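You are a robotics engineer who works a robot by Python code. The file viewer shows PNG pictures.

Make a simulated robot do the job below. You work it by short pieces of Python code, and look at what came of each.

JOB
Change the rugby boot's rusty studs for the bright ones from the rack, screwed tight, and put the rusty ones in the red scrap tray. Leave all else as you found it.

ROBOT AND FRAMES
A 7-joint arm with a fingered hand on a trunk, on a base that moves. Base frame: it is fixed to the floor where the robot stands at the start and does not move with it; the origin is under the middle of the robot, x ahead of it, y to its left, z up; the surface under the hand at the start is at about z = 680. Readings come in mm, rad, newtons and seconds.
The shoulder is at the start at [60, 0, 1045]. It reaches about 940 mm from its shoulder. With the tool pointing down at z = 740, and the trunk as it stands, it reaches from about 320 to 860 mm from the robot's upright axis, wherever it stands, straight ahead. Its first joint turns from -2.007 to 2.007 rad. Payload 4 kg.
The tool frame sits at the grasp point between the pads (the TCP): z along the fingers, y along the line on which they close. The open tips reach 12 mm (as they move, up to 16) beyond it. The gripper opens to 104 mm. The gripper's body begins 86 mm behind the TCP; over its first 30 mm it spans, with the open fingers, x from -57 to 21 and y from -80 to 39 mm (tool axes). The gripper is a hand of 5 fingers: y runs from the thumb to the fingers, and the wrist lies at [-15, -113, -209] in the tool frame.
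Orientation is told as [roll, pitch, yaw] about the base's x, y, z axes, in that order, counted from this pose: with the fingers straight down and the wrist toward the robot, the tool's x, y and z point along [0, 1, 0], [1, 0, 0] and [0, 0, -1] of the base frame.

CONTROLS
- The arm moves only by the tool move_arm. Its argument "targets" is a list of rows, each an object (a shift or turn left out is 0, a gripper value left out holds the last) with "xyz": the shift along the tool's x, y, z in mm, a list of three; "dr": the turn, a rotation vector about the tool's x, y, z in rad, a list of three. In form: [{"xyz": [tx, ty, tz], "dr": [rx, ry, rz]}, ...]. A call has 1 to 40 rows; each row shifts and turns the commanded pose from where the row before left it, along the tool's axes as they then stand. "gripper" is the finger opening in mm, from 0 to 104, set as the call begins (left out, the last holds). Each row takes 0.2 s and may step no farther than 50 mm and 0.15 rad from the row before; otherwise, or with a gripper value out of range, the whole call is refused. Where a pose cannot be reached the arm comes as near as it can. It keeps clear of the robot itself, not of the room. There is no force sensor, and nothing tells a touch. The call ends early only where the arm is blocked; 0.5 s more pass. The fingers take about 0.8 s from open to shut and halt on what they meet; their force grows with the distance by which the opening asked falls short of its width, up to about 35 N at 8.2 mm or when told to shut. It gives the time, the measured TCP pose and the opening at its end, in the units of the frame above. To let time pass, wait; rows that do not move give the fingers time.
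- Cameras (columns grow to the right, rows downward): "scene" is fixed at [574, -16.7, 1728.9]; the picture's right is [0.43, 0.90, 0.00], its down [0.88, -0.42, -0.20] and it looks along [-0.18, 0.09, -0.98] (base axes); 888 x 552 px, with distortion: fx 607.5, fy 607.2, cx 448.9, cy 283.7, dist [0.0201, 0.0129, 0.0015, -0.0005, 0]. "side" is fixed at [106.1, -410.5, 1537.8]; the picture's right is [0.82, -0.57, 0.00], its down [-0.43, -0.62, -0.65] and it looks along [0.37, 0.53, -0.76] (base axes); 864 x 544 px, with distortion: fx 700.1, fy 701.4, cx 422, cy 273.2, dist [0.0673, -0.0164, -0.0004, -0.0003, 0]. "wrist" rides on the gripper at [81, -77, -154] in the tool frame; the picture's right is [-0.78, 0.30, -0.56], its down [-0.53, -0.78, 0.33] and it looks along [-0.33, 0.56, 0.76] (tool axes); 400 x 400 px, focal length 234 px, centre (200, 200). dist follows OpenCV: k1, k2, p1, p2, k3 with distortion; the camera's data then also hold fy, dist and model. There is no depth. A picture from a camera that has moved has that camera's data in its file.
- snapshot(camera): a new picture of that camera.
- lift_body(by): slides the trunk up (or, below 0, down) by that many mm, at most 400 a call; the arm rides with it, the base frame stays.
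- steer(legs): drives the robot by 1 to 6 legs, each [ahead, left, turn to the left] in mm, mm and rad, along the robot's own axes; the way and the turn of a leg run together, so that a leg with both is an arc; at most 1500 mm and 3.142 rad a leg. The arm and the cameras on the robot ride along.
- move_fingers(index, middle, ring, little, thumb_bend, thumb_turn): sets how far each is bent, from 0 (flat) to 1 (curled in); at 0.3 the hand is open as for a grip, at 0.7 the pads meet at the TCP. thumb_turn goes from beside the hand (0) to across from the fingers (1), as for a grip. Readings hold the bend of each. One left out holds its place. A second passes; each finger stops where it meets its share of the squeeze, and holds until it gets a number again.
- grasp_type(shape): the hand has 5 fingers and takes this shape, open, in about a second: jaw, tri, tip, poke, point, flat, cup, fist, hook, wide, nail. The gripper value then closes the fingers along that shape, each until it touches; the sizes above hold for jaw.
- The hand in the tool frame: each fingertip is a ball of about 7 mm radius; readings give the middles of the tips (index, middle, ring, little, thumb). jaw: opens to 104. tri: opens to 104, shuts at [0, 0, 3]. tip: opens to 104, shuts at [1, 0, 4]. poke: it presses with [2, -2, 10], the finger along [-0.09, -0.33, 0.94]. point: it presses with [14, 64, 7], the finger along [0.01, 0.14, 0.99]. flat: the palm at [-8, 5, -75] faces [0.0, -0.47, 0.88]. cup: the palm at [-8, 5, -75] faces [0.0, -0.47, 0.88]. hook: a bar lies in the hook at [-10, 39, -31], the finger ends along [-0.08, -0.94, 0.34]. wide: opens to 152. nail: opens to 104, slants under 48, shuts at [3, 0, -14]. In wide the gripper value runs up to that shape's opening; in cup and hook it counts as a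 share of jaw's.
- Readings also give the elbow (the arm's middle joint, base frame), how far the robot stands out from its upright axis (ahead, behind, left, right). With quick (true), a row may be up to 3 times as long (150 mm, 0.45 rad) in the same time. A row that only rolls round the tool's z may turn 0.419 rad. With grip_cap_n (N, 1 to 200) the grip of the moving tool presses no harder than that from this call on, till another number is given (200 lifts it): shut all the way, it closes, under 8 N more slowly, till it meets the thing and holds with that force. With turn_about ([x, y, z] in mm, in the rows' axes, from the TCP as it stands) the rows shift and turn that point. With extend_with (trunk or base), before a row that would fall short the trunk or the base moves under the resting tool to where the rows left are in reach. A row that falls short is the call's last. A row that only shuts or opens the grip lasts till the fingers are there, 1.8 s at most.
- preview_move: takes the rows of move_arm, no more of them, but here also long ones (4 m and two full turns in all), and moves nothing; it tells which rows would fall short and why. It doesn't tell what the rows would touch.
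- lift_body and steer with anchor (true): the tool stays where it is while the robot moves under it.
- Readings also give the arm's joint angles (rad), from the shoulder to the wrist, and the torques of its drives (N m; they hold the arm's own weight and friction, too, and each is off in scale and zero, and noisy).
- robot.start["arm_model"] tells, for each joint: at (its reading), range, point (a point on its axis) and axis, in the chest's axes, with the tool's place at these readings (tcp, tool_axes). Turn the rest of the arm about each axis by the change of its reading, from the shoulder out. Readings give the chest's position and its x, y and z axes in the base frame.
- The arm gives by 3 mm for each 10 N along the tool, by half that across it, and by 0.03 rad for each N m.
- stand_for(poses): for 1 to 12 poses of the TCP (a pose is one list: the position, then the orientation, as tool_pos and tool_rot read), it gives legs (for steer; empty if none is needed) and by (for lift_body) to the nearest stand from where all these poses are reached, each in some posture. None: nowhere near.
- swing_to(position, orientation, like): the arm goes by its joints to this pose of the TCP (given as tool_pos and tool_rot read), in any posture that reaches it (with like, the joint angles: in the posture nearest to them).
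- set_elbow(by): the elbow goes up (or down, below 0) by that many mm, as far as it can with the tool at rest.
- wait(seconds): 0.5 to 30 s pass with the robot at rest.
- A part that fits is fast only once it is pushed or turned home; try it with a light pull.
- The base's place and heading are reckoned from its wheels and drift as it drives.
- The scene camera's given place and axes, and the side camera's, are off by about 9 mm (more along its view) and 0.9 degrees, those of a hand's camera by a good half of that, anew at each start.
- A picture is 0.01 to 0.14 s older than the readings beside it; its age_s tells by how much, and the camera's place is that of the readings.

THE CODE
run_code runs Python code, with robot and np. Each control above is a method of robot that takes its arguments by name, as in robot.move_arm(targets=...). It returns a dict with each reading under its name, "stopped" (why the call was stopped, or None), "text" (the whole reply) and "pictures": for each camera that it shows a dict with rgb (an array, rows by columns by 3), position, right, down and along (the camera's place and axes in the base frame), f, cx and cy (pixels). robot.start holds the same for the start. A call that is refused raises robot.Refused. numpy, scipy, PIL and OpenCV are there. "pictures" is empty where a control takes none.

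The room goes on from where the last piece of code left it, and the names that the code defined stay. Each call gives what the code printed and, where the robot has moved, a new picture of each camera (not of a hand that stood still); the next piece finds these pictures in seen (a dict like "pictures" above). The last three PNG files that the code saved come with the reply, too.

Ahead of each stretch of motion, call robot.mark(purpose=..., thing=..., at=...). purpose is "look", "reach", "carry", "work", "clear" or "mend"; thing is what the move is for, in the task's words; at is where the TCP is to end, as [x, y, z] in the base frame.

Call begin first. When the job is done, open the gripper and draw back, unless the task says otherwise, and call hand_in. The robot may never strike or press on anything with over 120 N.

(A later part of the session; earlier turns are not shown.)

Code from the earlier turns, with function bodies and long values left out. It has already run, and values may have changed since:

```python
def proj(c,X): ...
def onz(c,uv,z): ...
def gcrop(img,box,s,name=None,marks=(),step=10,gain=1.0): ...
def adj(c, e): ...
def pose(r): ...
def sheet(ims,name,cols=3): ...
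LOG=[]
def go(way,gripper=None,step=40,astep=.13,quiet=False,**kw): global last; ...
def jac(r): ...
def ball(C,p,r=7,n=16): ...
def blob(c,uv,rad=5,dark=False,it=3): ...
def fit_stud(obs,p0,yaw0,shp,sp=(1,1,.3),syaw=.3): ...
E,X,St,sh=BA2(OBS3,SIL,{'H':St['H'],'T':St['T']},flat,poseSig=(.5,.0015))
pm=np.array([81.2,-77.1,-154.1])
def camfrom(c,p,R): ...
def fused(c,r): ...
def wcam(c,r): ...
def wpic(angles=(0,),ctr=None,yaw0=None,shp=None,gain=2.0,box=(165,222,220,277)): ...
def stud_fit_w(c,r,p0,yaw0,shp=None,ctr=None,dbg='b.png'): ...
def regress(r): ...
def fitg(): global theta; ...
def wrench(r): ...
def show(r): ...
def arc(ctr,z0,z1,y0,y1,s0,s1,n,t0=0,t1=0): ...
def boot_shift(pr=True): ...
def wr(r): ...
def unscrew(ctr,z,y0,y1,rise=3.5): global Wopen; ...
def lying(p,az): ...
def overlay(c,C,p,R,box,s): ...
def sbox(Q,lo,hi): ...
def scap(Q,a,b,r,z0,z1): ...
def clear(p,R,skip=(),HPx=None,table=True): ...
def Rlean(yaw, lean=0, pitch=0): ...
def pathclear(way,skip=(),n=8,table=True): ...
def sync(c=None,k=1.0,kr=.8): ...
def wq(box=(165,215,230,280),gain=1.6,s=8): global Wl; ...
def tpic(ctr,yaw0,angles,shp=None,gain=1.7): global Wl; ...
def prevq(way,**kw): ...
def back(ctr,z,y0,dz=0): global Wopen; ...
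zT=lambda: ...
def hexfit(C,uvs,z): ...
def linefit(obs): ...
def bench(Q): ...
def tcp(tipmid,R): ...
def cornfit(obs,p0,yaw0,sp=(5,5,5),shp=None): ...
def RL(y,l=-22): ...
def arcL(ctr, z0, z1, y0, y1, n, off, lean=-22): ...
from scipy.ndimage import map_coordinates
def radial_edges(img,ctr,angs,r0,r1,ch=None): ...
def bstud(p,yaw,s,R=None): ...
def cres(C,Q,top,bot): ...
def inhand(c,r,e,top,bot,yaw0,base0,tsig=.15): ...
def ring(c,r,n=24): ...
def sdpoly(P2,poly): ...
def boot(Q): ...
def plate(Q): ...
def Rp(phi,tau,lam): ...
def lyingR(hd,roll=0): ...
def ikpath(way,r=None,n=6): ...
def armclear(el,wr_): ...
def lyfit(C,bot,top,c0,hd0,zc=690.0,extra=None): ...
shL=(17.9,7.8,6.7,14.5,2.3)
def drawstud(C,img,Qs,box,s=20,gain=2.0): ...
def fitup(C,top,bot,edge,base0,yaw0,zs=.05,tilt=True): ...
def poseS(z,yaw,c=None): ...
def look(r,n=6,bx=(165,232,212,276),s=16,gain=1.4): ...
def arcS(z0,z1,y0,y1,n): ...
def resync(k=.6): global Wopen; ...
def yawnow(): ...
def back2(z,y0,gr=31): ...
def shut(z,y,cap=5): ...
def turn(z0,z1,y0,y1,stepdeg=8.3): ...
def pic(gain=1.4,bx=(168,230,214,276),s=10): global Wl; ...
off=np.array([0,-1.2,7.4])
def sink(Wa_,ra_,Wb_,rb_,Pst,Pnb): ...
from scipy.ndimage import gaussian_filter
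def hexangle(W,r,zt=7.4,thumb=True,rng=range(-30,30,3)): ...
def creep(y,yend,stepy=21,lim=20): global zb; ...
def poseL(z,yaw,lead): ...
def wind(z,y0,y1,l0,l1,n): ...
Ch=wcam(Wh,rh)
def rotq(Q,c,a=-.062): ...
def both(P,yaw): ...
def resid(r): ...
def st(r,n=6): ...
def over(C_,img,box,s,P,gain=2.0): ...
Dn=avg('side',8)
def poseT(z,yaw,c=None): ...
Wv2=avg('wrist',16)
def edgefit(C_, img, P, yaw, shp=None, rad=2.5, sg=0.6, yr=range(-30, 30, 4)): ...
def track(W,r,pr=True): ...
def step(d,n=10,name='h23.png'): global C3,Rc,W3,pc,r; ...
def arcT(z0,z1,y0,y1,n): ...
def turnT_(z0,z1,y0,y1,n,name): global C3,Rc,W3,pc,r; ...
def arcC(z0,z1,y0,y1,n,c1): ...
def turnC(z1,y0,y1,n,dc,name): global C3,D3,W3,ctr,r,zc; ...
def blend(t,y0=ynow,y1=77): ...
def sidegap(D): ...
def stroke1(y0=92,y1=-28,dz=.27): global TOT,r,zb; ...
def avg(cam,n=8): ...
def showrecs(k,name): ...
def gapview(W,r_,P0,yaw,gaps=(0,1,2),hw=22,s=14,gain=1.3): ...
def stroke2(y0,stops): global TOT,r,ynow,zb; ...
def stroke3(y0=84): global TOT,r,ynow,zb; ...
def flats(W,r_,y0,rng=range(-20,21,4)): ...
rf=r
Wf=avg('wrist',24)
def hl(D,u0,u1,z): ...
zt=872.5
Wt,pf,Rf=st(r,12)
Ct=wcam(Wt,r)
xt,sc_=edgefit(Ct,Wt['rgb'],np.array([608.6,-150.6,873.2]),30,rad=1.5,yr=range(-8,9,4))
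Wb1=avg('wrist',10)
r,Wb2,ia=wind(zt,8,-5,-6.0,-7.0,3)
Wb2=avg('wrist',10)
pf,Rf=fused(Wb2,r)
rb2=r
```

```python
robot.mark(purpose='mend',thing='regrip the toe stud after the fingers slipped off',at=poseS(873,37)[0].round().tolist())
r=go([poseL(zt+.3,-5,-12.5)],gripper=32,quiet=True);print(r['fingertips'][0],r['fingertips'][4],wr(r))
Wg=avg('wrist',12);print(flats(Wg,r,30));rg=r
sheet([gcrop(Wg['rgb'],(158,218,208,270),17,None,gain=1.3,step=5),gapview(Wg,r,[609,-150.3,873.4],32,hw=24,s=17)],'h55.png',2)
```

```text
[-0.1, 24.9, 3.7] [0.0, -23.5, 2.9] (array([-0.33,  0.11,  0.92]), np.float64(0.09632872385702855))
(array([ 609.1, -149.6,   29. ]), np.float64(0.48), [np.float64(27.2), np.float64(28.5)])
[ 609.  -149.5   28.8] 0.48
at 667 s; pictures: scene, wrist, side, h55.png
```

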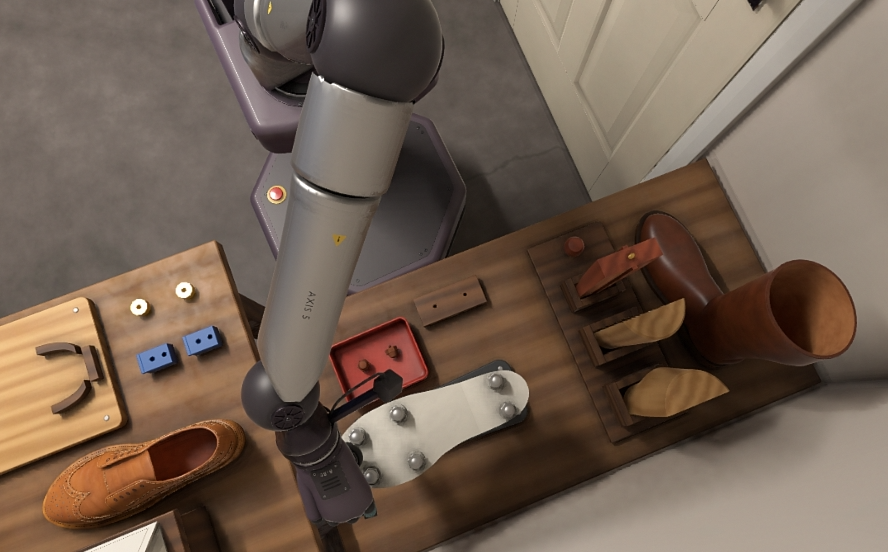

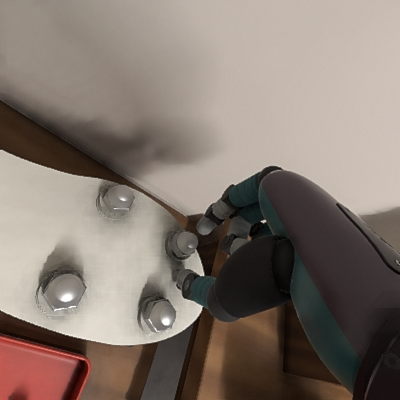

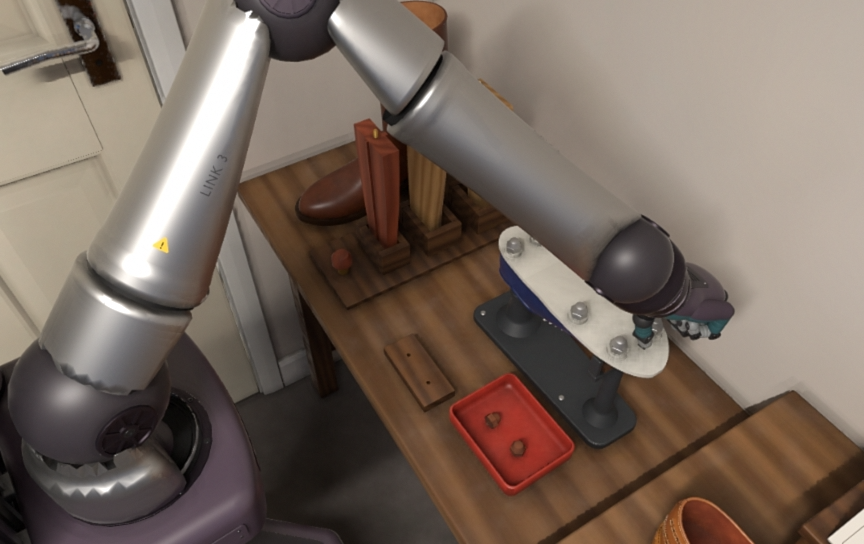

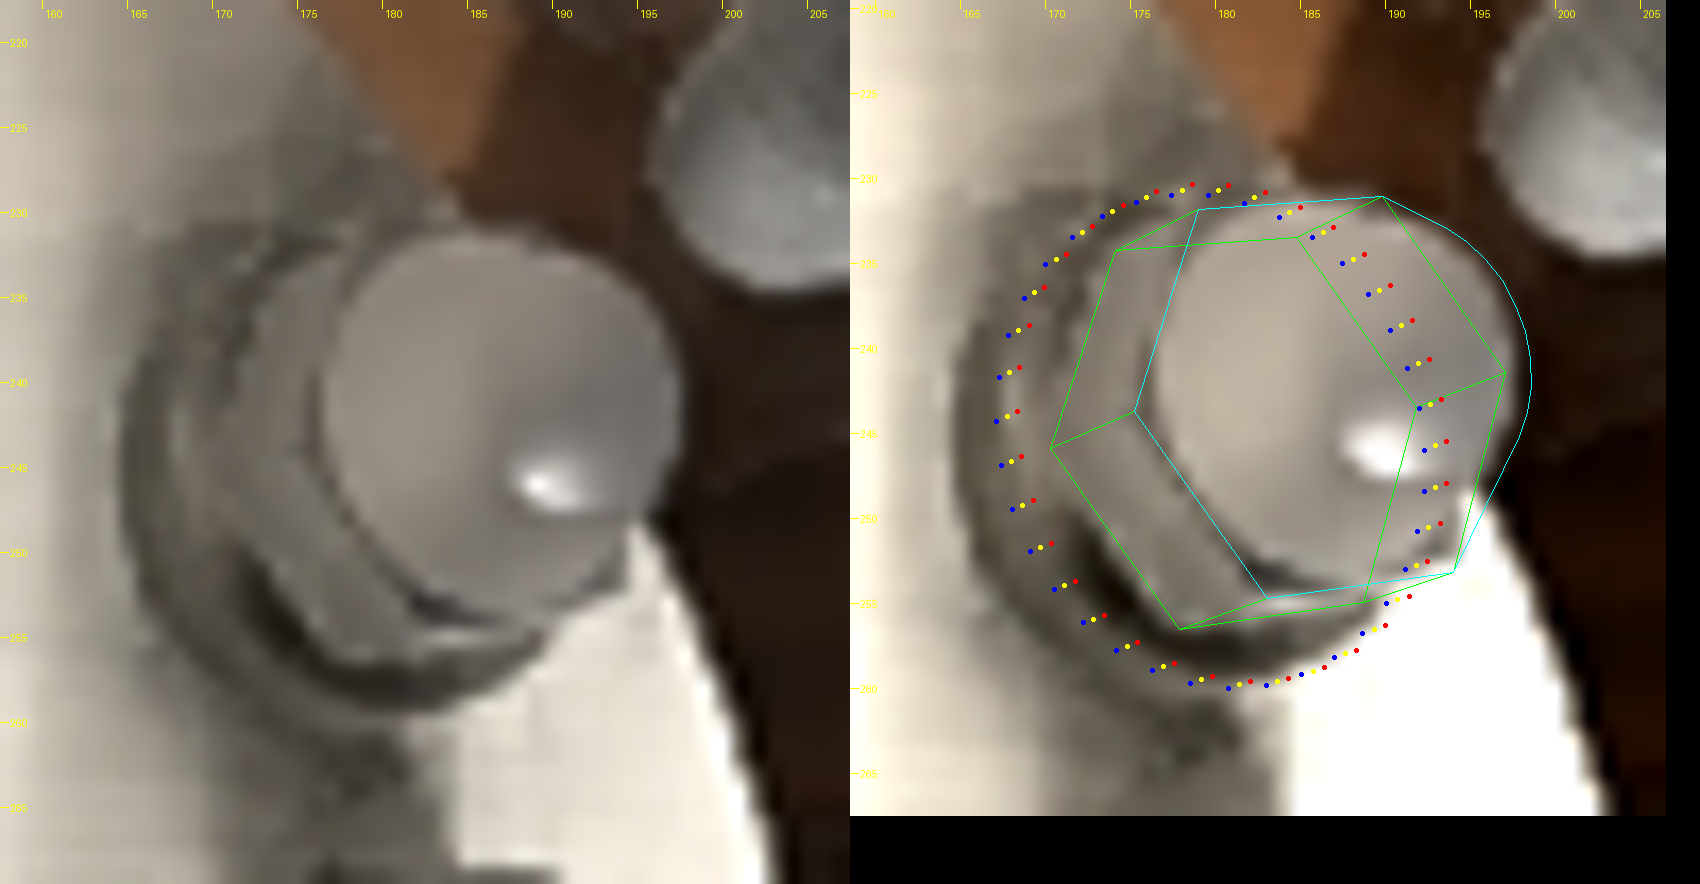

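```python
def hexlines(W,r_,P,yaw0,show=None):
    # flats angle from every well-lit hex edge: subpixel edge points against the model, pose and size free
    C_=wcam(W,r_);g=gaussian_filter(np.log(W['rgb'].astype(float).mean(2).clip(10,250)),.45)
    x_,_=edgefit(C_,W['rgb'],np.array(P,float),yaw0,rad=1.5,yr=range(-8,9,4));Q=bstud(np.r_[x_[:2],P[2]],np.radians(x_[2]),shL)[:12];uv=proj(C_,Q);c0=Q[:6].mean(0);vd=C_['position']-c0;vd/=np.linalg.norm(vd);out=[]
    for k in range(6):
        k2=(k+1)%6;m=(Q[k]+Q[k2])/2-c0;m/=np.linalg.norm(m)
        for lv in (0,6):
            if lv==0 and m@vd<.0: continue
            if lv==6 and m@vd<-.2: continue
            a,b=uv[k+lv],uv[k2+lv];L=np.linalg.norm(b-a);t=(b-a)/L;n=np.array([-t[1],t[0]]);ss=np.arange(1.5,L-1.4,.5);oo=np.arange(-2.2,2.21,.1)
            M=np.array([map_coordinates(g,(a+t*s_+oo[:,None]*n)[:,::-1].T,order=3) for s_ in ss]);M-=M.mean(1,keepdims=True)
            best=[]
            for sl in np.arange(-.2,.201,.005):
                Mm=np.array([np.interp(oo[10:-10]+sl*(s_-L/2),oo,np.gradient(row)) for s_,row in zip(ss,M)]);best.append(((Mm.mean(0)**2).sum(),sl,(Mm.mean(0)**2).sum()/(Mm**2).mean(0).sum()))
            e,sl,coh=max(best);z=Q[k+lv,2];d=onz(C_,b+n*sl*L/2,z)-onz(C_,a-n*sl*L/2,z)
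            out.append((round((np.degrees(np.arctan2(d[1],d[0]))+90)%60,1),round(float(np.sqrt(e))*100),round(coh,2),round(L)))
    out=[o for o in out if o[2]>.6 and o[1]>=3];w=np.array([min(o[1],15)**2*o[3]**3*o[2]**4 for o in out])
    return round(float(np.average([o[0] for o in out],weights=w)),1) if out else None,[tuple(float(v) for v in o[:3]) for o in out]
rt=[l[2] for l in LOG if abs(l[2]['clock']-661)<.9 and l[2]['gripper_width']>28][0]
for nm,W_,r_ in (('before, -6',Wf,rf),('before, 37',Wt,rt),('after, shut',Wb2,rb2),('after, open',Wg,rg)):
    print(nm)
    for k,P in (('toe',[609.3,-150.5,873.4]),('A',[555,-147,873.4]),('B',[618,-89.5,873.4]),('C',[552.5,-85,873.4])): print('  ',k,hexlines(W_,r_,P,28))
```

```text
before, -6
   toe (31.2, [(33.0, 7.0, 0.87), (37.8, 5.0, 0.69), (25.4, 8.0, 0.74), (30.9, 9.0, 0.87), (32.5, 18.0, 0.72)])
   A (26.4, [(26.1, 8.0, 0.96), (26.1, 14.0, 0.89), (18.1, 8.0, 0.74), (28.4, 26.0, 0.91)])
   B (25.6, [(26.6, 8.0, 0.78), (25.5, 6.0, 0.97), (26.4, 11.0, 0.92), (24.2, 10.0, 0.92)])
   C (27.0, [(28.1, 13.0, 0.65), (24.8, 10.0, 0.79), (26.5, 5.0, 0.92), (26.2, 5.0, 0.65), (25.1, 9.0, 0.68), (27.0, 11.0, 0.94), (42.4, 13.0, 0.62), (22.3, 14.0, 0.73)])
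before, 37
   toe (33.8, [(42.3, 12.0, 0.62), (29.0, 10.0, 0.78), (28.4, 21.0, 0.8), (38.9, 22.0, 0.87)])
   A (25.8, [(24.1, 15.0, 0.83), (26.3, 8.0, 0.94), (26.2, 5.0, 0.91), (26.0, 14.0, 0.97), (26.7, 12.0, 0.94)])
   B (26.6, [(29.2, 6.0, 0.97), (26.9, 5.0, 0.93), (26.6, 18.0, 0.98), (26.6, 4.0, 0.71), (15.4, 7.0, 0.66)])
   C (26.4, [(25.5, 7.0, 0.92), (25.1, 8.0, 0.91), (25.8, 6.0, 0.95), (26.7, 17.0, 0.99), (25.5, 5.0, 0.91), (29.5, 6.0, 0.62)])
after, shut
   toe (31.5, [(49.7, 5.0, 0.69), (25.6, 7.0, 0.67), (29.0, 13.0, 0.73), (32.8, 10.0, 0.78)])
   A (26.3, [(22.4, 6.0, 0.61), (26.8, 8.0, 0.98), (26.6, 12.0, 0.89), (19.2, 10.0, 0.76), (28.7, 18.0, 0.82)])
   B (28.0, [(33.5, 9.0, 0.74), (19.2, 7.0, 0.68), (26.2, 5.0, 0.89), (26.1, 3.0, 0.84), (27.7, 10.0, 0.87), (28.9, 7.0, 0.94)])
   C (27.4, [(25.4, 8.0, 0.72), (29.5, 7.0, 0.88), (27.9, 5.0, 0.64), (26.0, 9.0, 0.62), (26.6, 10.0, 0.95), (29.5, 13.0, 0.68)])
after, open
   toe (30.0, [(29.2, 6.0, 0.71), (29.2, 7.0, 0.68), (27.3, 19.0, 0.75), (32.2, 11.0, 0.75), (28.1, 17.0, 0.8), (34.3, 14.0, 0.82)])
   A (26.7, [(20.3, 7.0, 0.65), (27.2, 9.0, 0.98), (27.2, 13.0, 0.9), (17.9, 8.0, 0.72), (28.2, 20.0, 0.82), (27.2, 16.0, 0.66)])
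   B (27.0, [(29.4, 12.0, 0.82), (17.8, 9.0, 0.71), (27.4, 4.0, 0.87), (25.9, 9.0, 0.81), (29.7, 8.0, 0.86)])
   C (28.7, [(34.8, 13.0, 0.65), (25.9, 6.0, 0.93), (25.7, 6.0, 0.77), (25.8, 9.0, 0.69), (26.1, 9.0, 0.67), (27.3, 10.0, 0.93), (21.9, 11.0, 0.72), (34.2, 13.0, 0.69)])
at 667 s; pictures: none, as the robot has not moved
```

```python
cands=[]
for n,v in list(globals().items()):
    if isinstance(v,dict) and 'rgb' in v and v['rgb'].shape[:2]==(400,400):
        p=np.array(v['position']);
        if p[1]>60 and p[2]>990 and p[0]>480: cands.append(n);print(n,p.round())
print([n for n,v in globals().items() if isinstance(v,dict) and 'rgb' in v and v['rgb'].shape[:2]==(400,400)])
for nm,W_,r_ in (('37',Wt,rt),('62',Wv2,[l[2] for l in LOG if abs(l[2]['clock']-515.8)<.05][0])):
    for k,P in (('heel new',[569,53,855.7]),('heel old',[610,51,855.7])):
        C_=wcam(W_,r_);x_,sc_=edgefit(C_,W_['rgb'],np.array(P,float),26,rad=3,yr=range(-8,9,4));print(nm,k,x_.round(1),round(sc_,2),hexlines(W_,r_,np.r_[x_[:2],P[2]],x_[2]))
print('side',hl(Dn,(508,246.9),(513,248.8),863.5),hl(Dn,(535,235),(540,237),863.5))
```

```text
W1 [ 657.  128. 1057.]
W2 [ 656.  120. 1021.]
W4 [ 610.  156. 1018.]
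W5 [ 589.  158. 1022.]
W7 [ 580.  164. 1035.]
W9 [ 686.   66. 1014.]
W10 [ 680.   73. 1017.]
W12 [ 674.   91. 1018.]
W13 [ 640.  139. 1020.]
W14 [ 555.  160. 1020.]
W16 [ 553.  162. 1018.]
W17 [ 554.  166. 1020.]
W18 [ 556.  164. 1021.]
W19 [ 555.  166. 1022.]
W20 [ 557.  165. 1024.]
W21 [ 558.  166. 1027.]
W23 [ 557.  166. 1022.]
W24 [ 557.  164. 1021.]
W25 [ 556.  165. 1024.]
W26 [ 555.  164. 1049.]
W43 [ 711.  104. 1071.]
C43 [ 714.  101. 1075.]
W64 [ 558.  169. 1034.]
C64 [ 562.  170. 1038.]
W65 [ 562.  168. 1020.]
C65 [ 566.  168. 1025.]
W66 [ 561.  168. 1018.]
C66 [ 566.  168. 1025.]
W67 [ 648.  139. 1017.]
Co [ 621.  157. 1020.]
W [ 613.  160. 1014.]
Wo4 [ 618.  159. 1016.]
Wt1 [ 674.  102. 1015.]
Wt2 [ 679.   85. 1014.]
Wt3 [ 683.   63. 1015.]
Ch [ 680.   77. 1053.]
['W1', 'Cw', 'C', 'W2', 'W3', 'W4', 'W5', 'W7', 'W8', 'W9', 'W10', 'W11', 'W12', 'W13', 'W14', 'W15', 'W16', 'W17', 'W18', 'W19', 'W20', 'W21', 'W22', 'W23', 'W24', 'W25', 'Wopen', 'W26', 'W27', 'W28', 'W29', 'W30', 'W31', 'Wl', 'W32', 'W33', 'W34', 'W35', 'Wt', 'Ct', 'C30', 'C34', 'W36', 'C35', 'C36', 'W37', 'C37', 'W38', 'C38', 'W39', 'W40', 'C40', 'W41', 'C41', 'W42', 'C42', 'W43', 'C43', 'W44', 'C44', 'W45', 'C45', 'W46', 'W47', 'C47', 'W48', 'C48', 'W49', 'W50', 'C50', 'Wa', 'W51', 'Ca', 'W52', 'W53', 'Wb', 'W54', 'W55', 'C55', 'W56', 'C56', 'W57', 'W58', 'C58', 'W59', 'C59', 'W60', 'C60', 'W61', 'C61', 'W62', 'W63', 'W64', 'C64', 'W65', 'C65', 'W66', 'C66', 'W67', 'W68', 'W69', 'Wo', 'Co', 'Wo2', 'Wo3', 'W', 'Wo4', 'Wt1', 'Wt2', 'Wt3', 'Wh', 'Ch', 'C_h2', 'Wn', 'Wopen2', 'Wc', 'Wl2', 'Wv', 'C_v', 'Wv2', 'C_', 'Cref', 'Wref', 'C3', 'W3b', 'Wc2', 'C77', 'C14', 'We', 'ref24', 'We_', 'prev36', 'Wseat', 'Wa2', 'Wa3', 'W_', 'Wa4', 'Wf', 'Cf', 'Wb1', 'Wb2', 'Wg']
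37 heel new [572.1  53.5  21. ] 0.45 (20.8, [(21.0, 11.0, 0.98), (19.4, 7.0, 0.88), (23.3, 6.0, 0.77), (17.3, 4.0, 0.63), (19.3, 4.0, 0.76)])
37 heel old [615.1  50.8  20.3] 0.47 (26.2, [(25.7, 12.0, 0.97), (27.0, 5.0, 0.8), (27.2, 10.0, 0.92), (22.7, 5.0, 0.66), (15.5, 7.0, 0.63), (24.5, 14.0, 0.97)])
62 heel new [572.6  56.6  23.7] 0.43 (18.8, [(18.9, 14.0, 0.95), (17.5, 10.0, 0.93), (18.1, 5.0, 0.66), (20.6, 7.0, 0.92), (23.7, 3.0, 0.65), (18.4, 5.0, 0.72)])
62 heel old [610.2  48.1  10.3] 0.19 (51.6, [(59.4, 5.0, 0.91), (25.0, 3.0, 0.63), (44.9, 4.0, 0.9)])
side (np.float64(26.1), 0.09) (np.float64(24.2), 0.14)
at 667 s; pictures: none, as the robot has not moved
```

```python
robot.mark(purpose='work',thing='tighten the bright toe stud fully',at=poseS(873,0)[0].round().tolist())
ctr=np.array([609.0,-151.2]);zt=872.4
r=go([poseL(zt+.4,-2,-5),poseL(zt+.4,4,0)]+arcS(zt+.4,zt,4,44,5),quiet=True)
Wt,pf,Rf=st(r,12);rt=r;print(pf+Rf@off)
Ct=wcam(Wt,r);xt,sc_=edgefit(Ct,Wt['rgb'],np.array([609.2,-150.6,873.2]),30,rad=1.5,yr=range(-8,9,4));print(xt,'stud in tool',Rf.T@(np.r_[xt[:2],873.2]-pf))
for k,P in (('toe',[609.3,-150.5,873.4]),('A',[555,-147,873.4]),('B',[618,-89.5,873.4]),('C',[552.5,-85,873.4])): print('  ',k,hexlines(Wt,r,P,28))
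sheet([gcrop(Wt['rgb'],(168,222,218,278),16,None,gain=1.2,step=5),drawstud(Ct,Wt['rgb'],[bstud(np.r_[xt[:2],873.2],np.radians(xt[2]),shL)],(168,222,218,278),16,1.2)],'h56.png',2)
for p_,R_,q_ in LOG[:40]:
    if abs(q_['tool_pos'][1]+149)<8 and abs(q_['tool_pos'][0]-608)<8 and q_['gripper_width']<20 and q_['clock']<60:
        F,Tz=wr(q_);print(q_['clock'],round(np.degrees(q_['tool_rot'][2])),q_['fingertips'][0],q_['fingertips'][4],F.round(1),round(Tz,2))
```

```text
tipmid [ 611.35 -151.41  875.57] F base [-0.5  0.5 -0.3] tips [0.2, 22.6, 4.5] [-0.2, -24.4, 3.3] w 33.1
[ 610.95 -151.81  871.85]
[ 610.89 -150.62   30.22] stud in tool [ 0.9  -0.38  6.07]
   toe (29.7, [(30.2, 19.0, 0.95), (30.2, 9.0, 0.93), (27.7, 9.0, 0.82)])
   A (26.6, [(24.9, 18.0, 0.68), (25.6, 7.0, 0.86), (26.6, 6.0, 0.96), (26.6, 16.0, 0.96), (27.9, 10.0, 0.92)])
   B (28.3, [(30.3, 4.0, 0.9), (21.4, 4.0, 0.84), (28.8, 13.0, 0.85), (29.1, 3.0, 0.69)])
   C (26.4, [(26.5, 8.0, 0.78), (25.3, 9.0, 0.91), (26.5, 7.0, 0.97), (26.5, 19.0, 0.99), (26.5, 7.0, 0.95), (26.5, 7.0, 0.63)])
at 670 s; pictures: scene, wrist, side, h56.png
```

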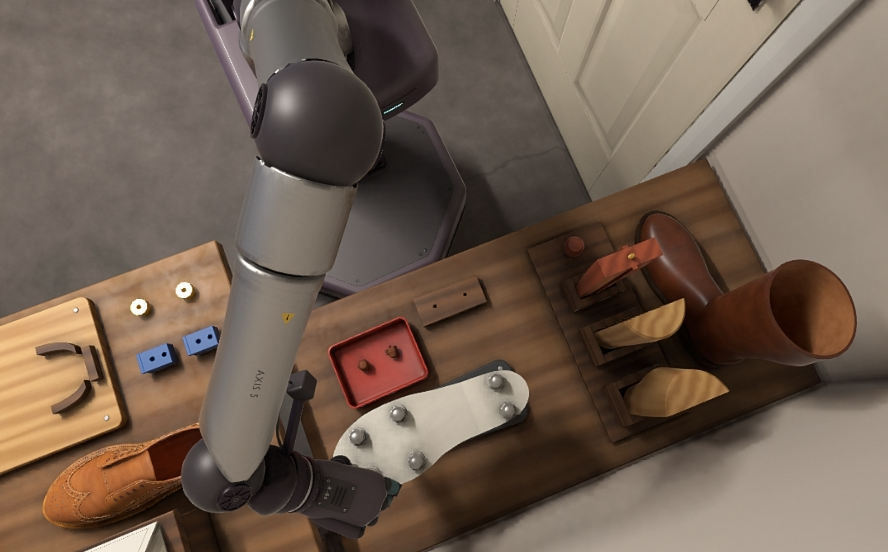

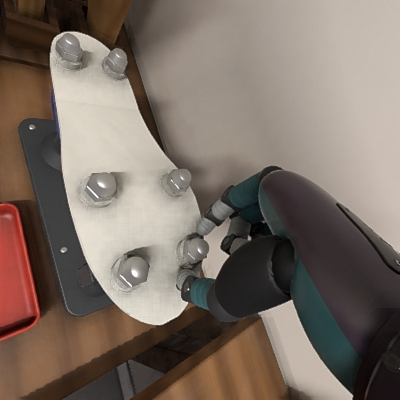

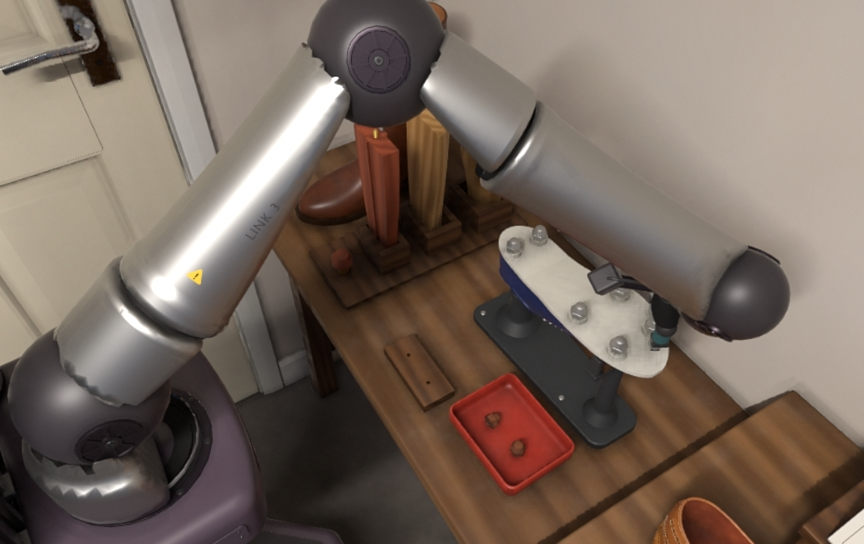

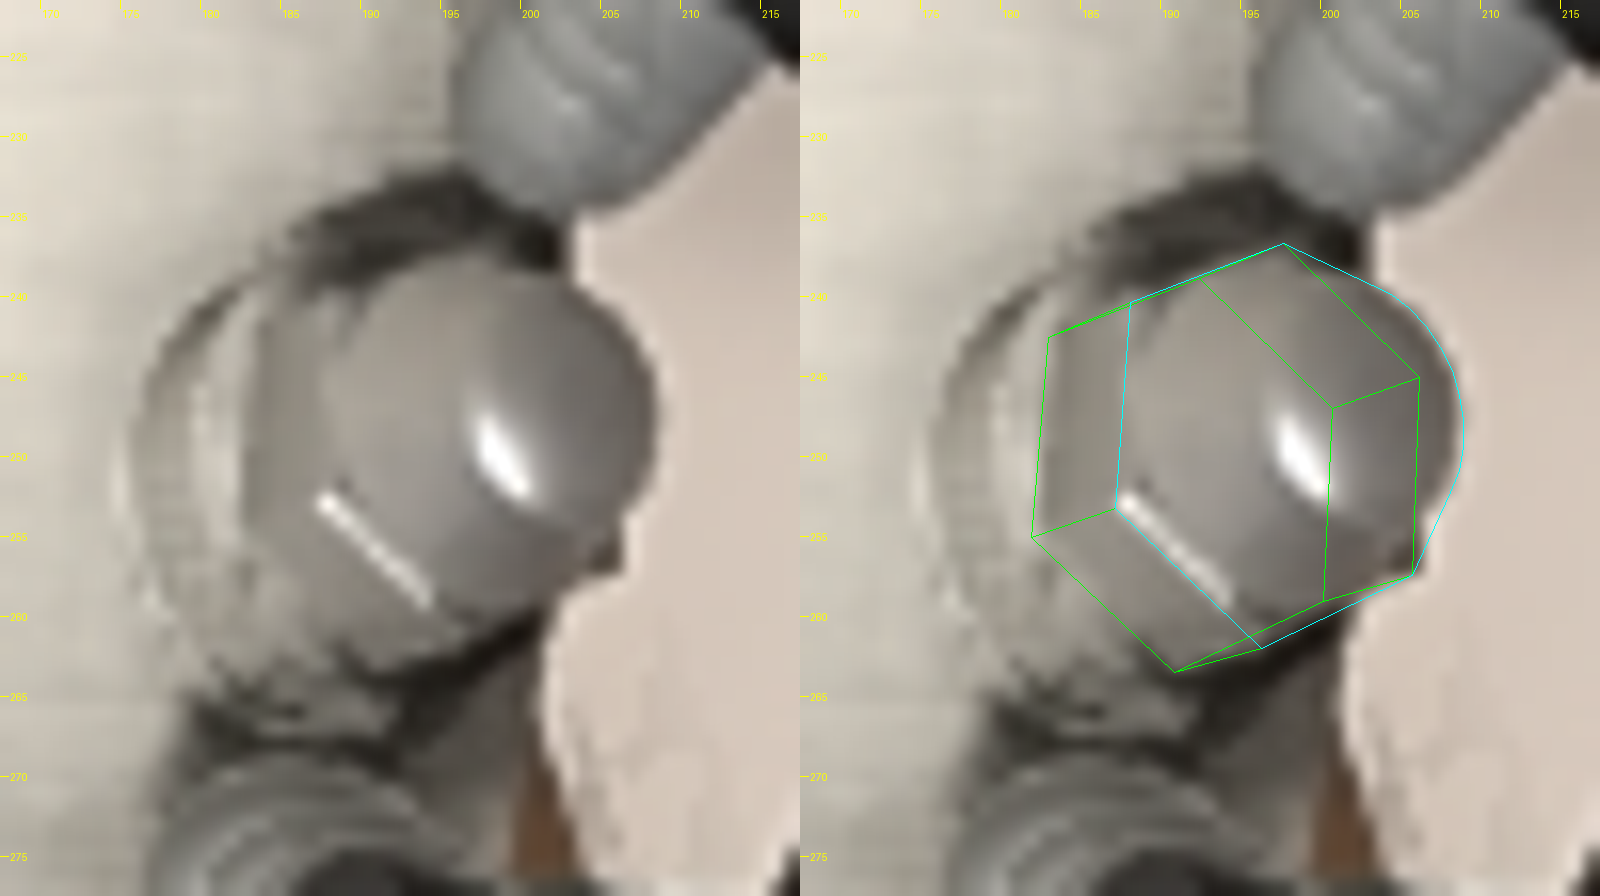

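```python
ctr=np.array([609.1,-150.2]);zt=872.6
r=go([poseL(zt,44,0)],quiet=True)
r=go([poseL(zt,44,0)],gripper=0,grip_cap_n=200,quiet=True);print(r['fingertips'][0],r['fingertips'][4],wr(r),r['gripper_width'])
def windm(y0,y1,l0,l1,n,name,**kw):
    global r,Wm
    r=go([poseL(zt,y0+(y1-y0)*i/n,l0+(l1-l0)*i/n) for i in range(1,n+1)],quiet=True,**kw)
    F,Tz=wr(r);ft=np.array(r['fingertips']);Wm=avg('wrist',10);pf,Rf=fused(Wm,r);C_=wcam(Wm,r)
    x_,sc_=edgefit(C_,Wm['rgb'],np.array([609.8,-150.5,873.2]),29,rad=2,yr=range(-6,7,3))
    print('yaw',y1,'tips',ft[0],ft[4],'F',F.round(1),'Tz %.2f'%Tz,'flats %.1f'%x_[2],'stud in tool',(Rf.T@(np.r_[x_[:2],873.2]-pf)).round(1),hexlines(Wm,r,[x_[0],x_[1],873.2],29)[0])
    sheet([gcrop(Wm['rgb'],(168,226,216,278),17,None,gain=1.5,step=5),drawstud(C_,Wm['rgb'],[bstud(np.r_[x_[:2],873.2],np.radians(x_[2]),shL)],(168,226,216,278),17,1.5)],name,2)
windm(44,6,0,-1.6,7,'h57.png')
```

```text
[0.9, 14.6, 3.3] [-0.6, -15.9, 3.5] (array([0.41, 0.21, 3.01]), np.float64(-0.011111576745693184)) 14.3
yaw 6 tips [ 2.4 11.8  3.7] [ -3.1 -14.4   2.1] F [-3.5 -1.5  2.8] Tz -0.29 flats 34.7 stud in tool [ 0.4 -2.6  5.9] 27.4
at 674 s; pictures: scene, wrist, side, h57.png
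```

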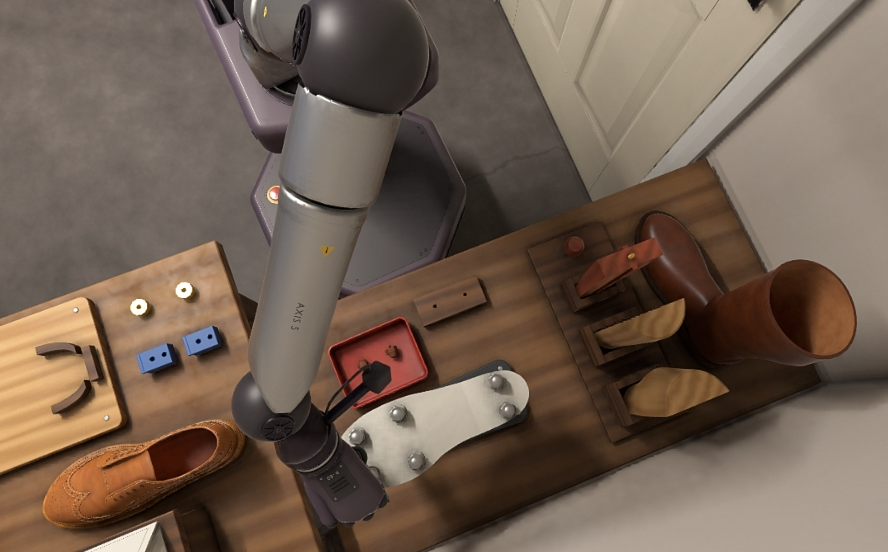

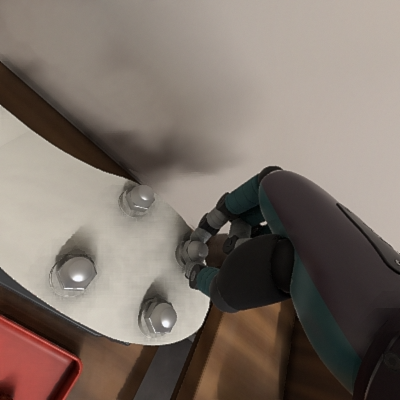

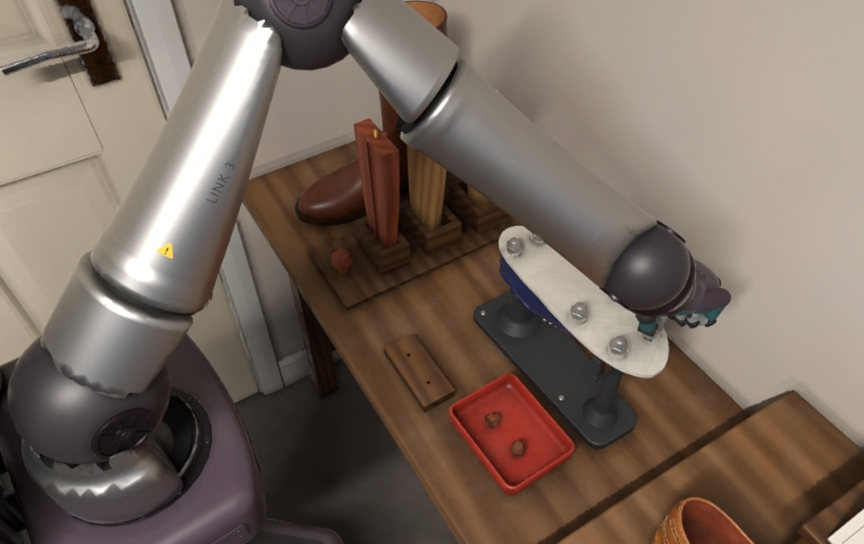

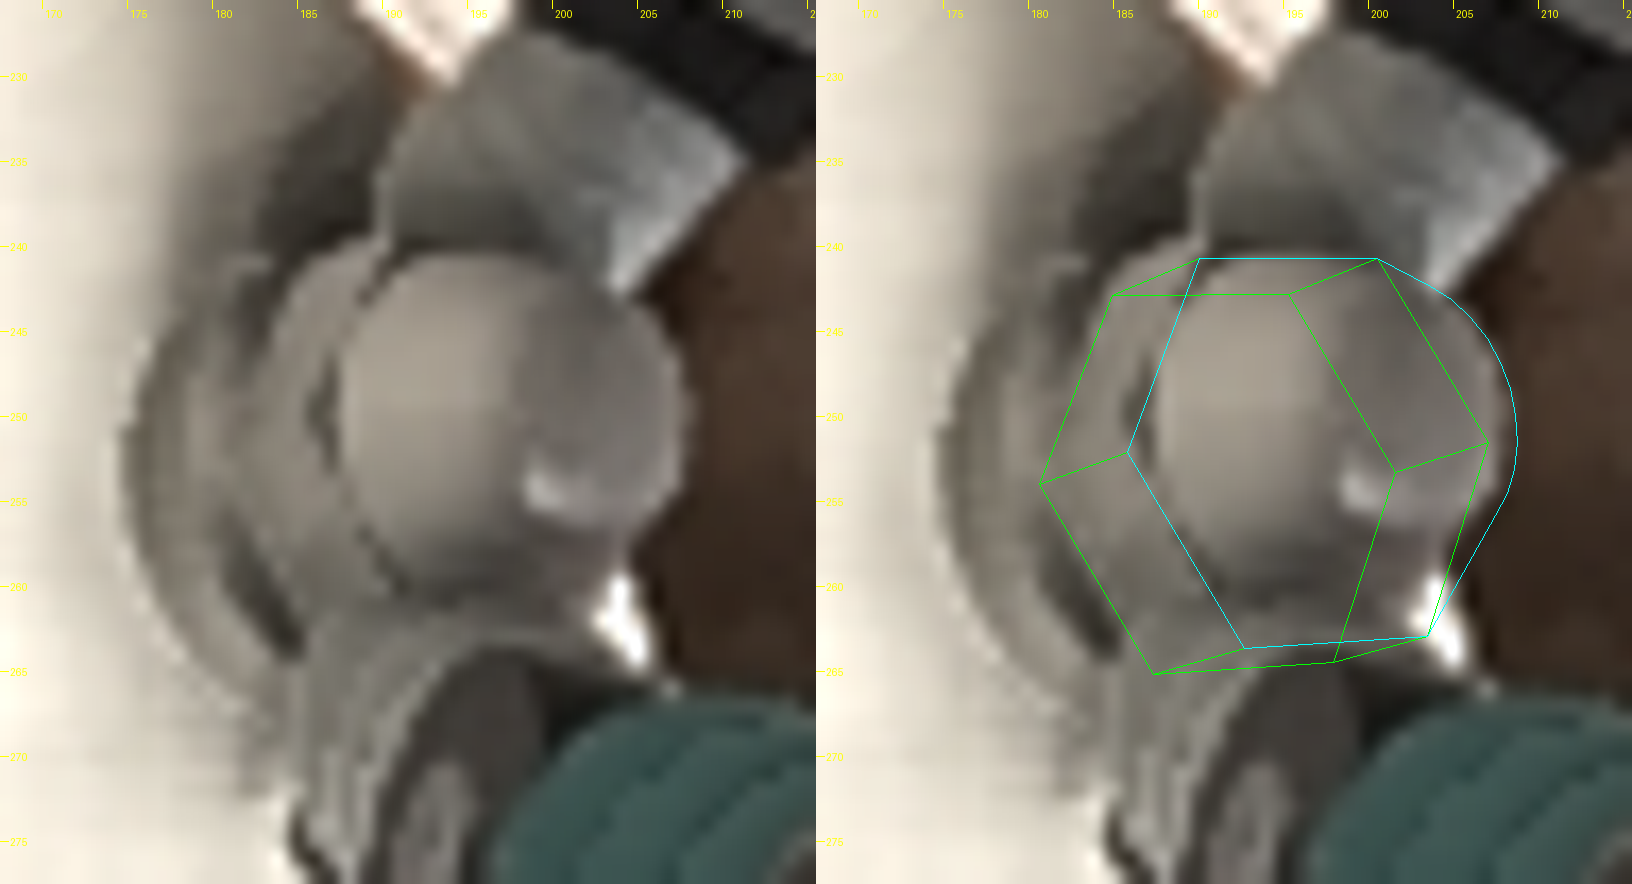

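```python
Wm1=Wm;rm1=r
windm(6,-4,-1.6,-1.4,3,'h58.png')
```

```text
yaw -4 tips [ 0.8 11.   2.4] [  0.2 -11.9   1.5] F [10.3 -0.9  0.4] Tz -0.10 flats 29.0 stud in tool [ 7.5 -1.2  7.2] 31.4
at 675 s; pictures: scene, wrist, side, h58.png
```

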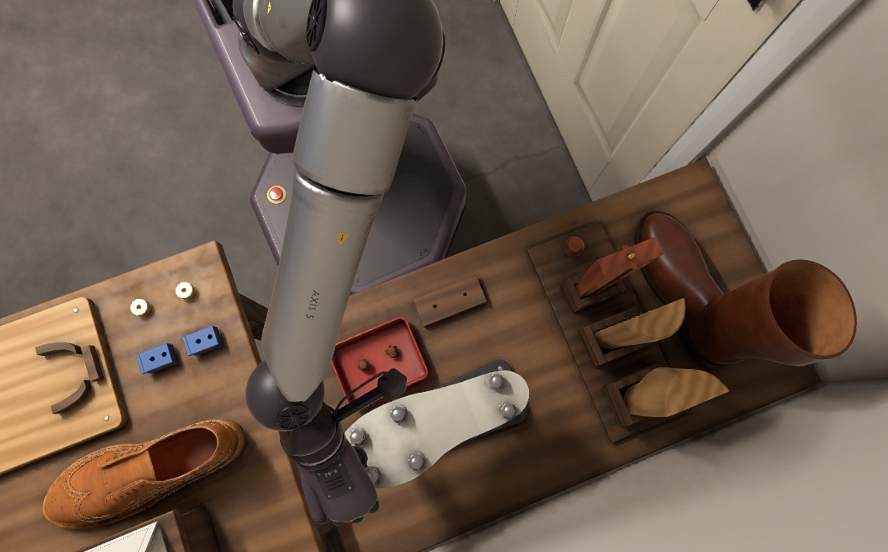

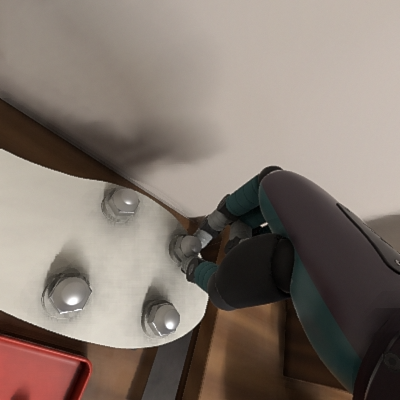

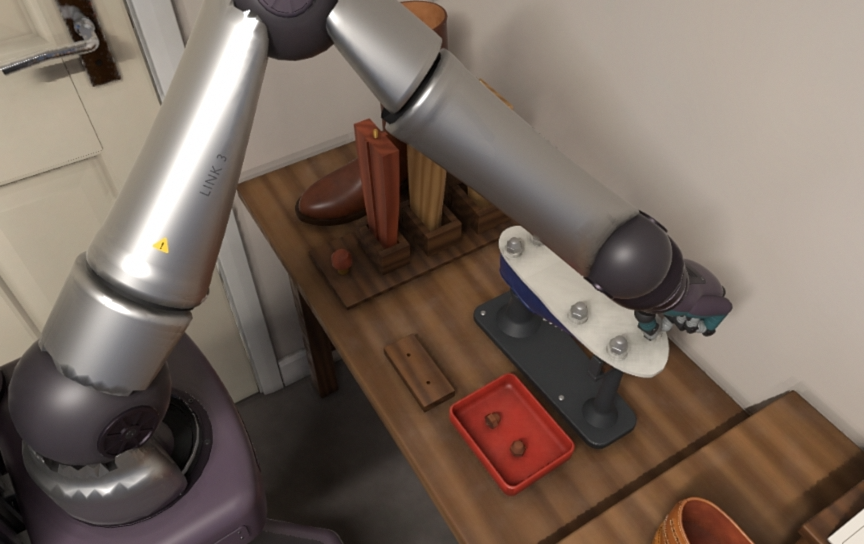

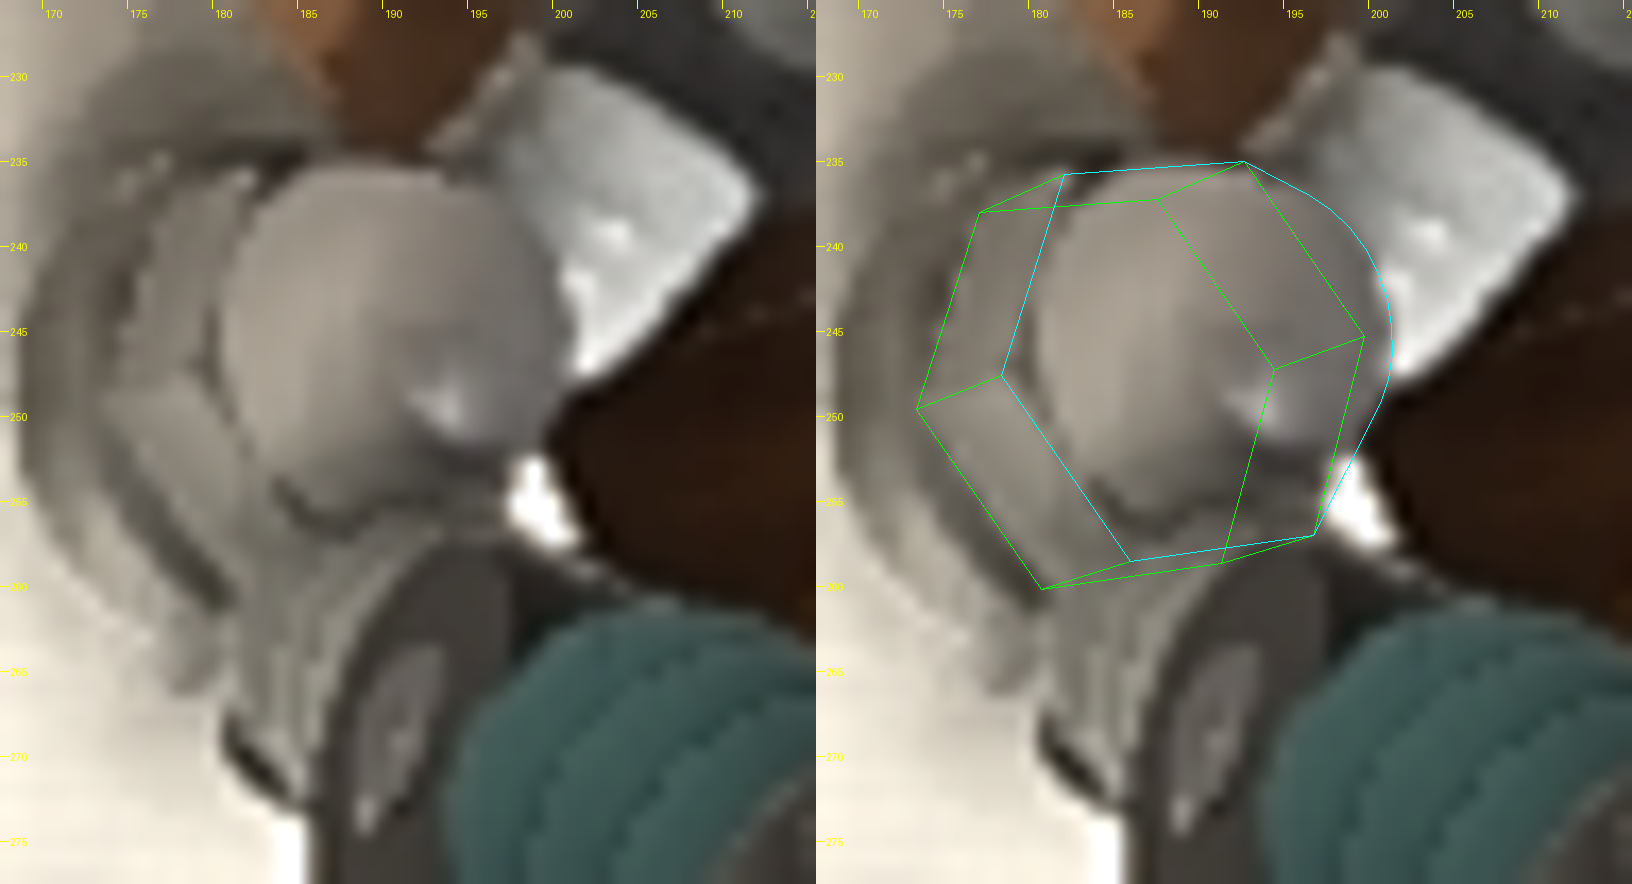

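```python
def hexlinesC(C_,P,yaw0):
    global wcam
    sv=wcam;wcam=lambda W,r_:W
    try: return hexlines(C_,None,P,yaw0)
    finally: wcam=sv
for k,P in (('heel new',[569,53.5,855.7]),('heel old',[611,51,855.7]),('C',[552,-85,873.4]),('B',[617,-89,873.4])):
    x_,sc_=edgefit(Ch,Ch['rgb'],np.array(P,float),26,rad=3,yr=range(-8,9,4));print(k,x_.round(1),round(sc_,2),hexlinesC(Ch,np.r_[x_[:2],P[2]],x_[2]))
for nm in ('W1','W2','W4','W5','W7','W9','W10'):
    W_=globals()[nm];C_=adj(W_,E['wrist']);print(nm,np.array(W_['position']).round(),[ (lambda o:(o[0].round(1).tolist(),round(o[1],2)))(edgefit(C_,W_['rgb'],np.array(P,float),26,rad=3,yr=range(-12,13,6))) for P in ([569,53.5,855.7],[611,51,855.7])])
for p_,R_,q_ in LOG:
    if abs(q_['tool_pos'][1]+149)<12 and abs(q_['tool_pos'][0]-608)<12 and q_['tool_pos'][2]<890 and q_['clock']<200:
        F,Tz=wr(q_);print(q_['clock'],round(np.degrees(q_['tool_rot'][2])),q_['gripper_width'],q_['fingertips'][0],q_['fingertips'][4],F.round(1),round(Tz,2))
```

```text
heel new [569.4  54.4  20.4] 0.48 (19.6, [(20.4, 11.0, 0.89), (10.1, 11.0, 0.86), (32.0, 6.0, 0.62), (25.0, 7.0, 0.82), (20.4, 15.0, 0.96), (23.3, 8.0, 0.75)])
heel old [614.5  53.7  23.1] 0.36 (21.4, [(8.6, 9.0, 0.63), (10.6, 12.0, 0.71), (26.1, 4.0, 0.63), (25.3, 13.0, 0.88), (23.8, 10.0, 0.88)])
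C [550.  -86.4  19.1] 0.42 (31.6, [(15.1, 10.0, 0.75), (59.5, 8.0, 0.81), (12.3, 17.0, 0.96), (56.7, 16.0, 0.91), (15.7, 10.0, 0.85)])
B [617.2 -90.5  31.2] 0.4 (24.5, [(22.5, 10.0, 0.9), (26.7, 12.0, 0.71), (24.6, 14.0, 0.94), (24.6, 12.0, 0.98), (24.6, 7.0, 0.71)])
W1 [ 657.  128. 1057.] [([568.8, 54.8, 25.1], np.float64(0.58)), ([611.4, 51.0, 27.4], np.float64(0.45))]
W2 [ 656.  120. 1021.] [([569.4, 54.5, 26.5], np.float64(0.55)), ([613.5, 53.9, 27.3], np.float64(0.39))]
W4 [ 610.  156. 1018.] [([571.0, 53.5, 28.6], np.float64(0.4)), ([613.2, 50.6, 26.6], np.float64(0.5))]
W5 [ 589.  158. 1022.] [([567.9, 54.6, 32.9], np.float64(0.52)), ([611.3, 51.1, 23.2], np.float64(0.42))]
W7 [ 580.  164. 1035.] [([567.6, 53.9, 30.9], np.float64(0.66)), ([610.1, 51.5, 28.9], np.float64(0.41))]
W9 [ 686.   66. 1014.] [([567.9, 53.8, 8.7], np.float64(0.3)), ([613.9, 53.1, 13.8], np.float64(0.32))]
W10 [ 680.   73. 1017.] [([568.4, 56.0, 39.5], np.float64(0.54)), ([613.3, 53.1, 14.5], np.float64(0.37))]
156.6 -94 35.0 [9.4, 24.4, 3.8] [0.5, -25.7, 2.3] [ 0.2 -0.5  0.5] -0.04
158.5 -94 13.2 [8.4, 13.5, 4.4] [0.1, -15.0, 2.2] [ 0.4 -1.1  1.5] 0.03
159.3 -94 12.7 [9.5, 12.7, 4.5] [1.0, -14.5, 2.5] [-0.7 -1.8  1.2] -0.01
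160.7 -72 12.3 [9.6, 12.2, 3.8] [4.4, -12.7, 2.3] [ 4.5  0.7 -0.3] 0.09
162.0 -58 11.9 [9.6, 12.2, 3.8] [5.5, -13.2, 2.4] [12.9  2.8  2.6] 0.38
163.4 -55 9.0 [9.8, 10.2, 4.4] [6.1, -4.2, -0.4] [12.6 17.2  6.5] 0.17
165.2 -88 33.6 [8.9, 23.9, 4.3] [0.2, -24.7, 3.8] [-0.  -0.4  0.4] -0.07
165.7 -88 33.6 [8.9, 23.9, 4.3] [0.2, -24.7, 3.8] [ 0.1  0.2 -0.1] 0.04
167.0 -88 13.4 [7.7, 18.7, 3.2] [2.3, -8.0, 1.5] [ 1.5  8.2 -1.9] 0.03
173.8 -87 31.9 [0.6, 20.4, 4.1] [0.5, -22.9, 2.1] [ 0.1 -0.   0.2] -0.02
175.3 -87 14.9 [1.1, 14.1, 2.8] [0.2, -14.9, 2.6] [ 0.8 -1.8  1.4] -0.03
176.5 -78 13.8 [0.2, 13.0, 3.7] [1.1, -14.4, 3.4] [13.5  1.2  4.5] 0.17
177.6 -71 9.5 [1.3, 11.3, 3.3] [-0.6, -11.9, 2.1] [3.1 1.  0.7] 0.03
179.9 -101 35.4 [0.6, 23.6, 4.1] [0.3, -24.7, 3.2] [-0.2 -0.4  0. ] -0.08
181.8 -101 16.2 [1.3, 13.6, 4.1] [-0.5, -14.8, 3.1] [ 0.8 -2.3  0.9] 0.05
183.5 -61 13.5 [1.5, 12.9, 4.0] [5.0, -14.2, 3.1] [7.5 1.  4.1] 0.34
184.8 -52 11.1 [1.1, 10.9, 3.5] [-3.0, -13.2, 1.1] [ 1.4 -0.4  4.3] 0.04
187.2 16 14.5 [0.5, 13.1, 4.8] [-0.7, -14.0, 2.3] [-0.8 -3.4  3.2] -0.05
191.7 -102 35.7 [-0.4, 24.1, 3.6] [-0.6, -25.1, 1.8] [-0.  -0.1 -0.4] -0.04
192.4 -104 24.1 [0.4, 17.2, 3.6] [0.8, -19.7, 3.4] [-0.2 -0.4 -1.3] -0.08
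195.8 2 15.8 [-0.3, 14.0, 3.4] [0.1, -15.4, 1.9] [0.5 0.8 0.2] 0.15
at 675 s; pictures: none, as the robot has not moved
```

```python
for nm in ('Wo4','Wt1','Wt2','Wt3'):
    W_=globals()[nm];cl=np.array(W_['position'])
    best=min(LOG,key=lambda l:np.linalg.norm(pose(l[2])[0]+pose(l[2])[1]@pm-cl)+(0 if 480<l[2]['clock']<497 else 99));r_=best[2]
    C_=wcam(W_,r_);x_,sc_=edgefit(C_,W_['rgb'],np.array([569,54,855.7]),30,rad=2,yr=range(-30,30,4))
    print(nm,r_['clock'],round(np.degrees(r_['tool_rot'][2])),x_.round(1),round(sc_,2),hexlines(W_,r_,[x_[0],x_[1],855.7],x_[2]),'old',hexlines(W_,r_,[612,51.5,855.7],25)[0])
    globals()['im_'+nm]=drawstud(C_,W_['rgb'],[bstud(np.r_[x_[:2],855.7],np.radians(x_[2]),shL)],(170,230,214,274),20,1.5)
sheet([im_Wo4,im_Wt1,im_Wt2,im_Wt3],'h59.png',2)
for p_,R_,q_ in LOG:
    if abs(q_['tool_pos'][1]-54)<12 and abs(q_['tool_pos'][0]-569)<12 and 330<q_['clock']<400:
        print(q_['clock'],round(np.degrees(q_['tool_rot'][2]),1),q_['tool_pos'][2],q_['gripper_width'])
```

```text
Wo4 487.9 -70 [568.4  54.   48.1] 0.47 (45.4, [(46.7, 19.0, 0.94), (42.1, 7.0, 0.82), (42.7, 4.0, 0.88)]) old 24.8
Wt1 491.3 -111 [569.9  56.1  36.6] 0.4 (36.1, [(39.5, 21.0, 0.91), (36.9, 22.0, 0.82), (34.9, 8.0, 0.71), (32.6, 14.0, 0.8)]) old 27.3
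Wt2 492.6 -120 [570.   53.7  30.5] 0.36 (20.9, [(21.9, 24.0, 0.93), (20.2, 7.0, 0.64), (20.2, 17.0, 0.91), (22.3, 5.0, 0.72)]) old 25.3
Wt3 494.4 -129 [570.4  52.   28. ] 0.4 (19.8, [(37.5, 7.0, 0.87), (21.1, 22.0, 0.94), (17.8, 22.0, 0.97), (19.3, 8.0, 0.69)]) old 26.4
374.2 -39.9 884.2 15.5
375.4 -39.9 869.7 15.5
376.1 -40.0 867.0 15.5
378.7 -88.1 865.9 15.8
381.3 -152.2 866.5 15.8
382.3 -152.2 867.4 15.5
386.1 -37.1 865.8 30.9
386.8 -37.1 865.7 13.3
390.3 -152.8 865.3 14.7
394.9 -35.1 864.7 30.5
395.6 -35.0 864.7 11.7
399.5 -153.0 866.5 12.2
at 675 s; pictures: h59.png
```

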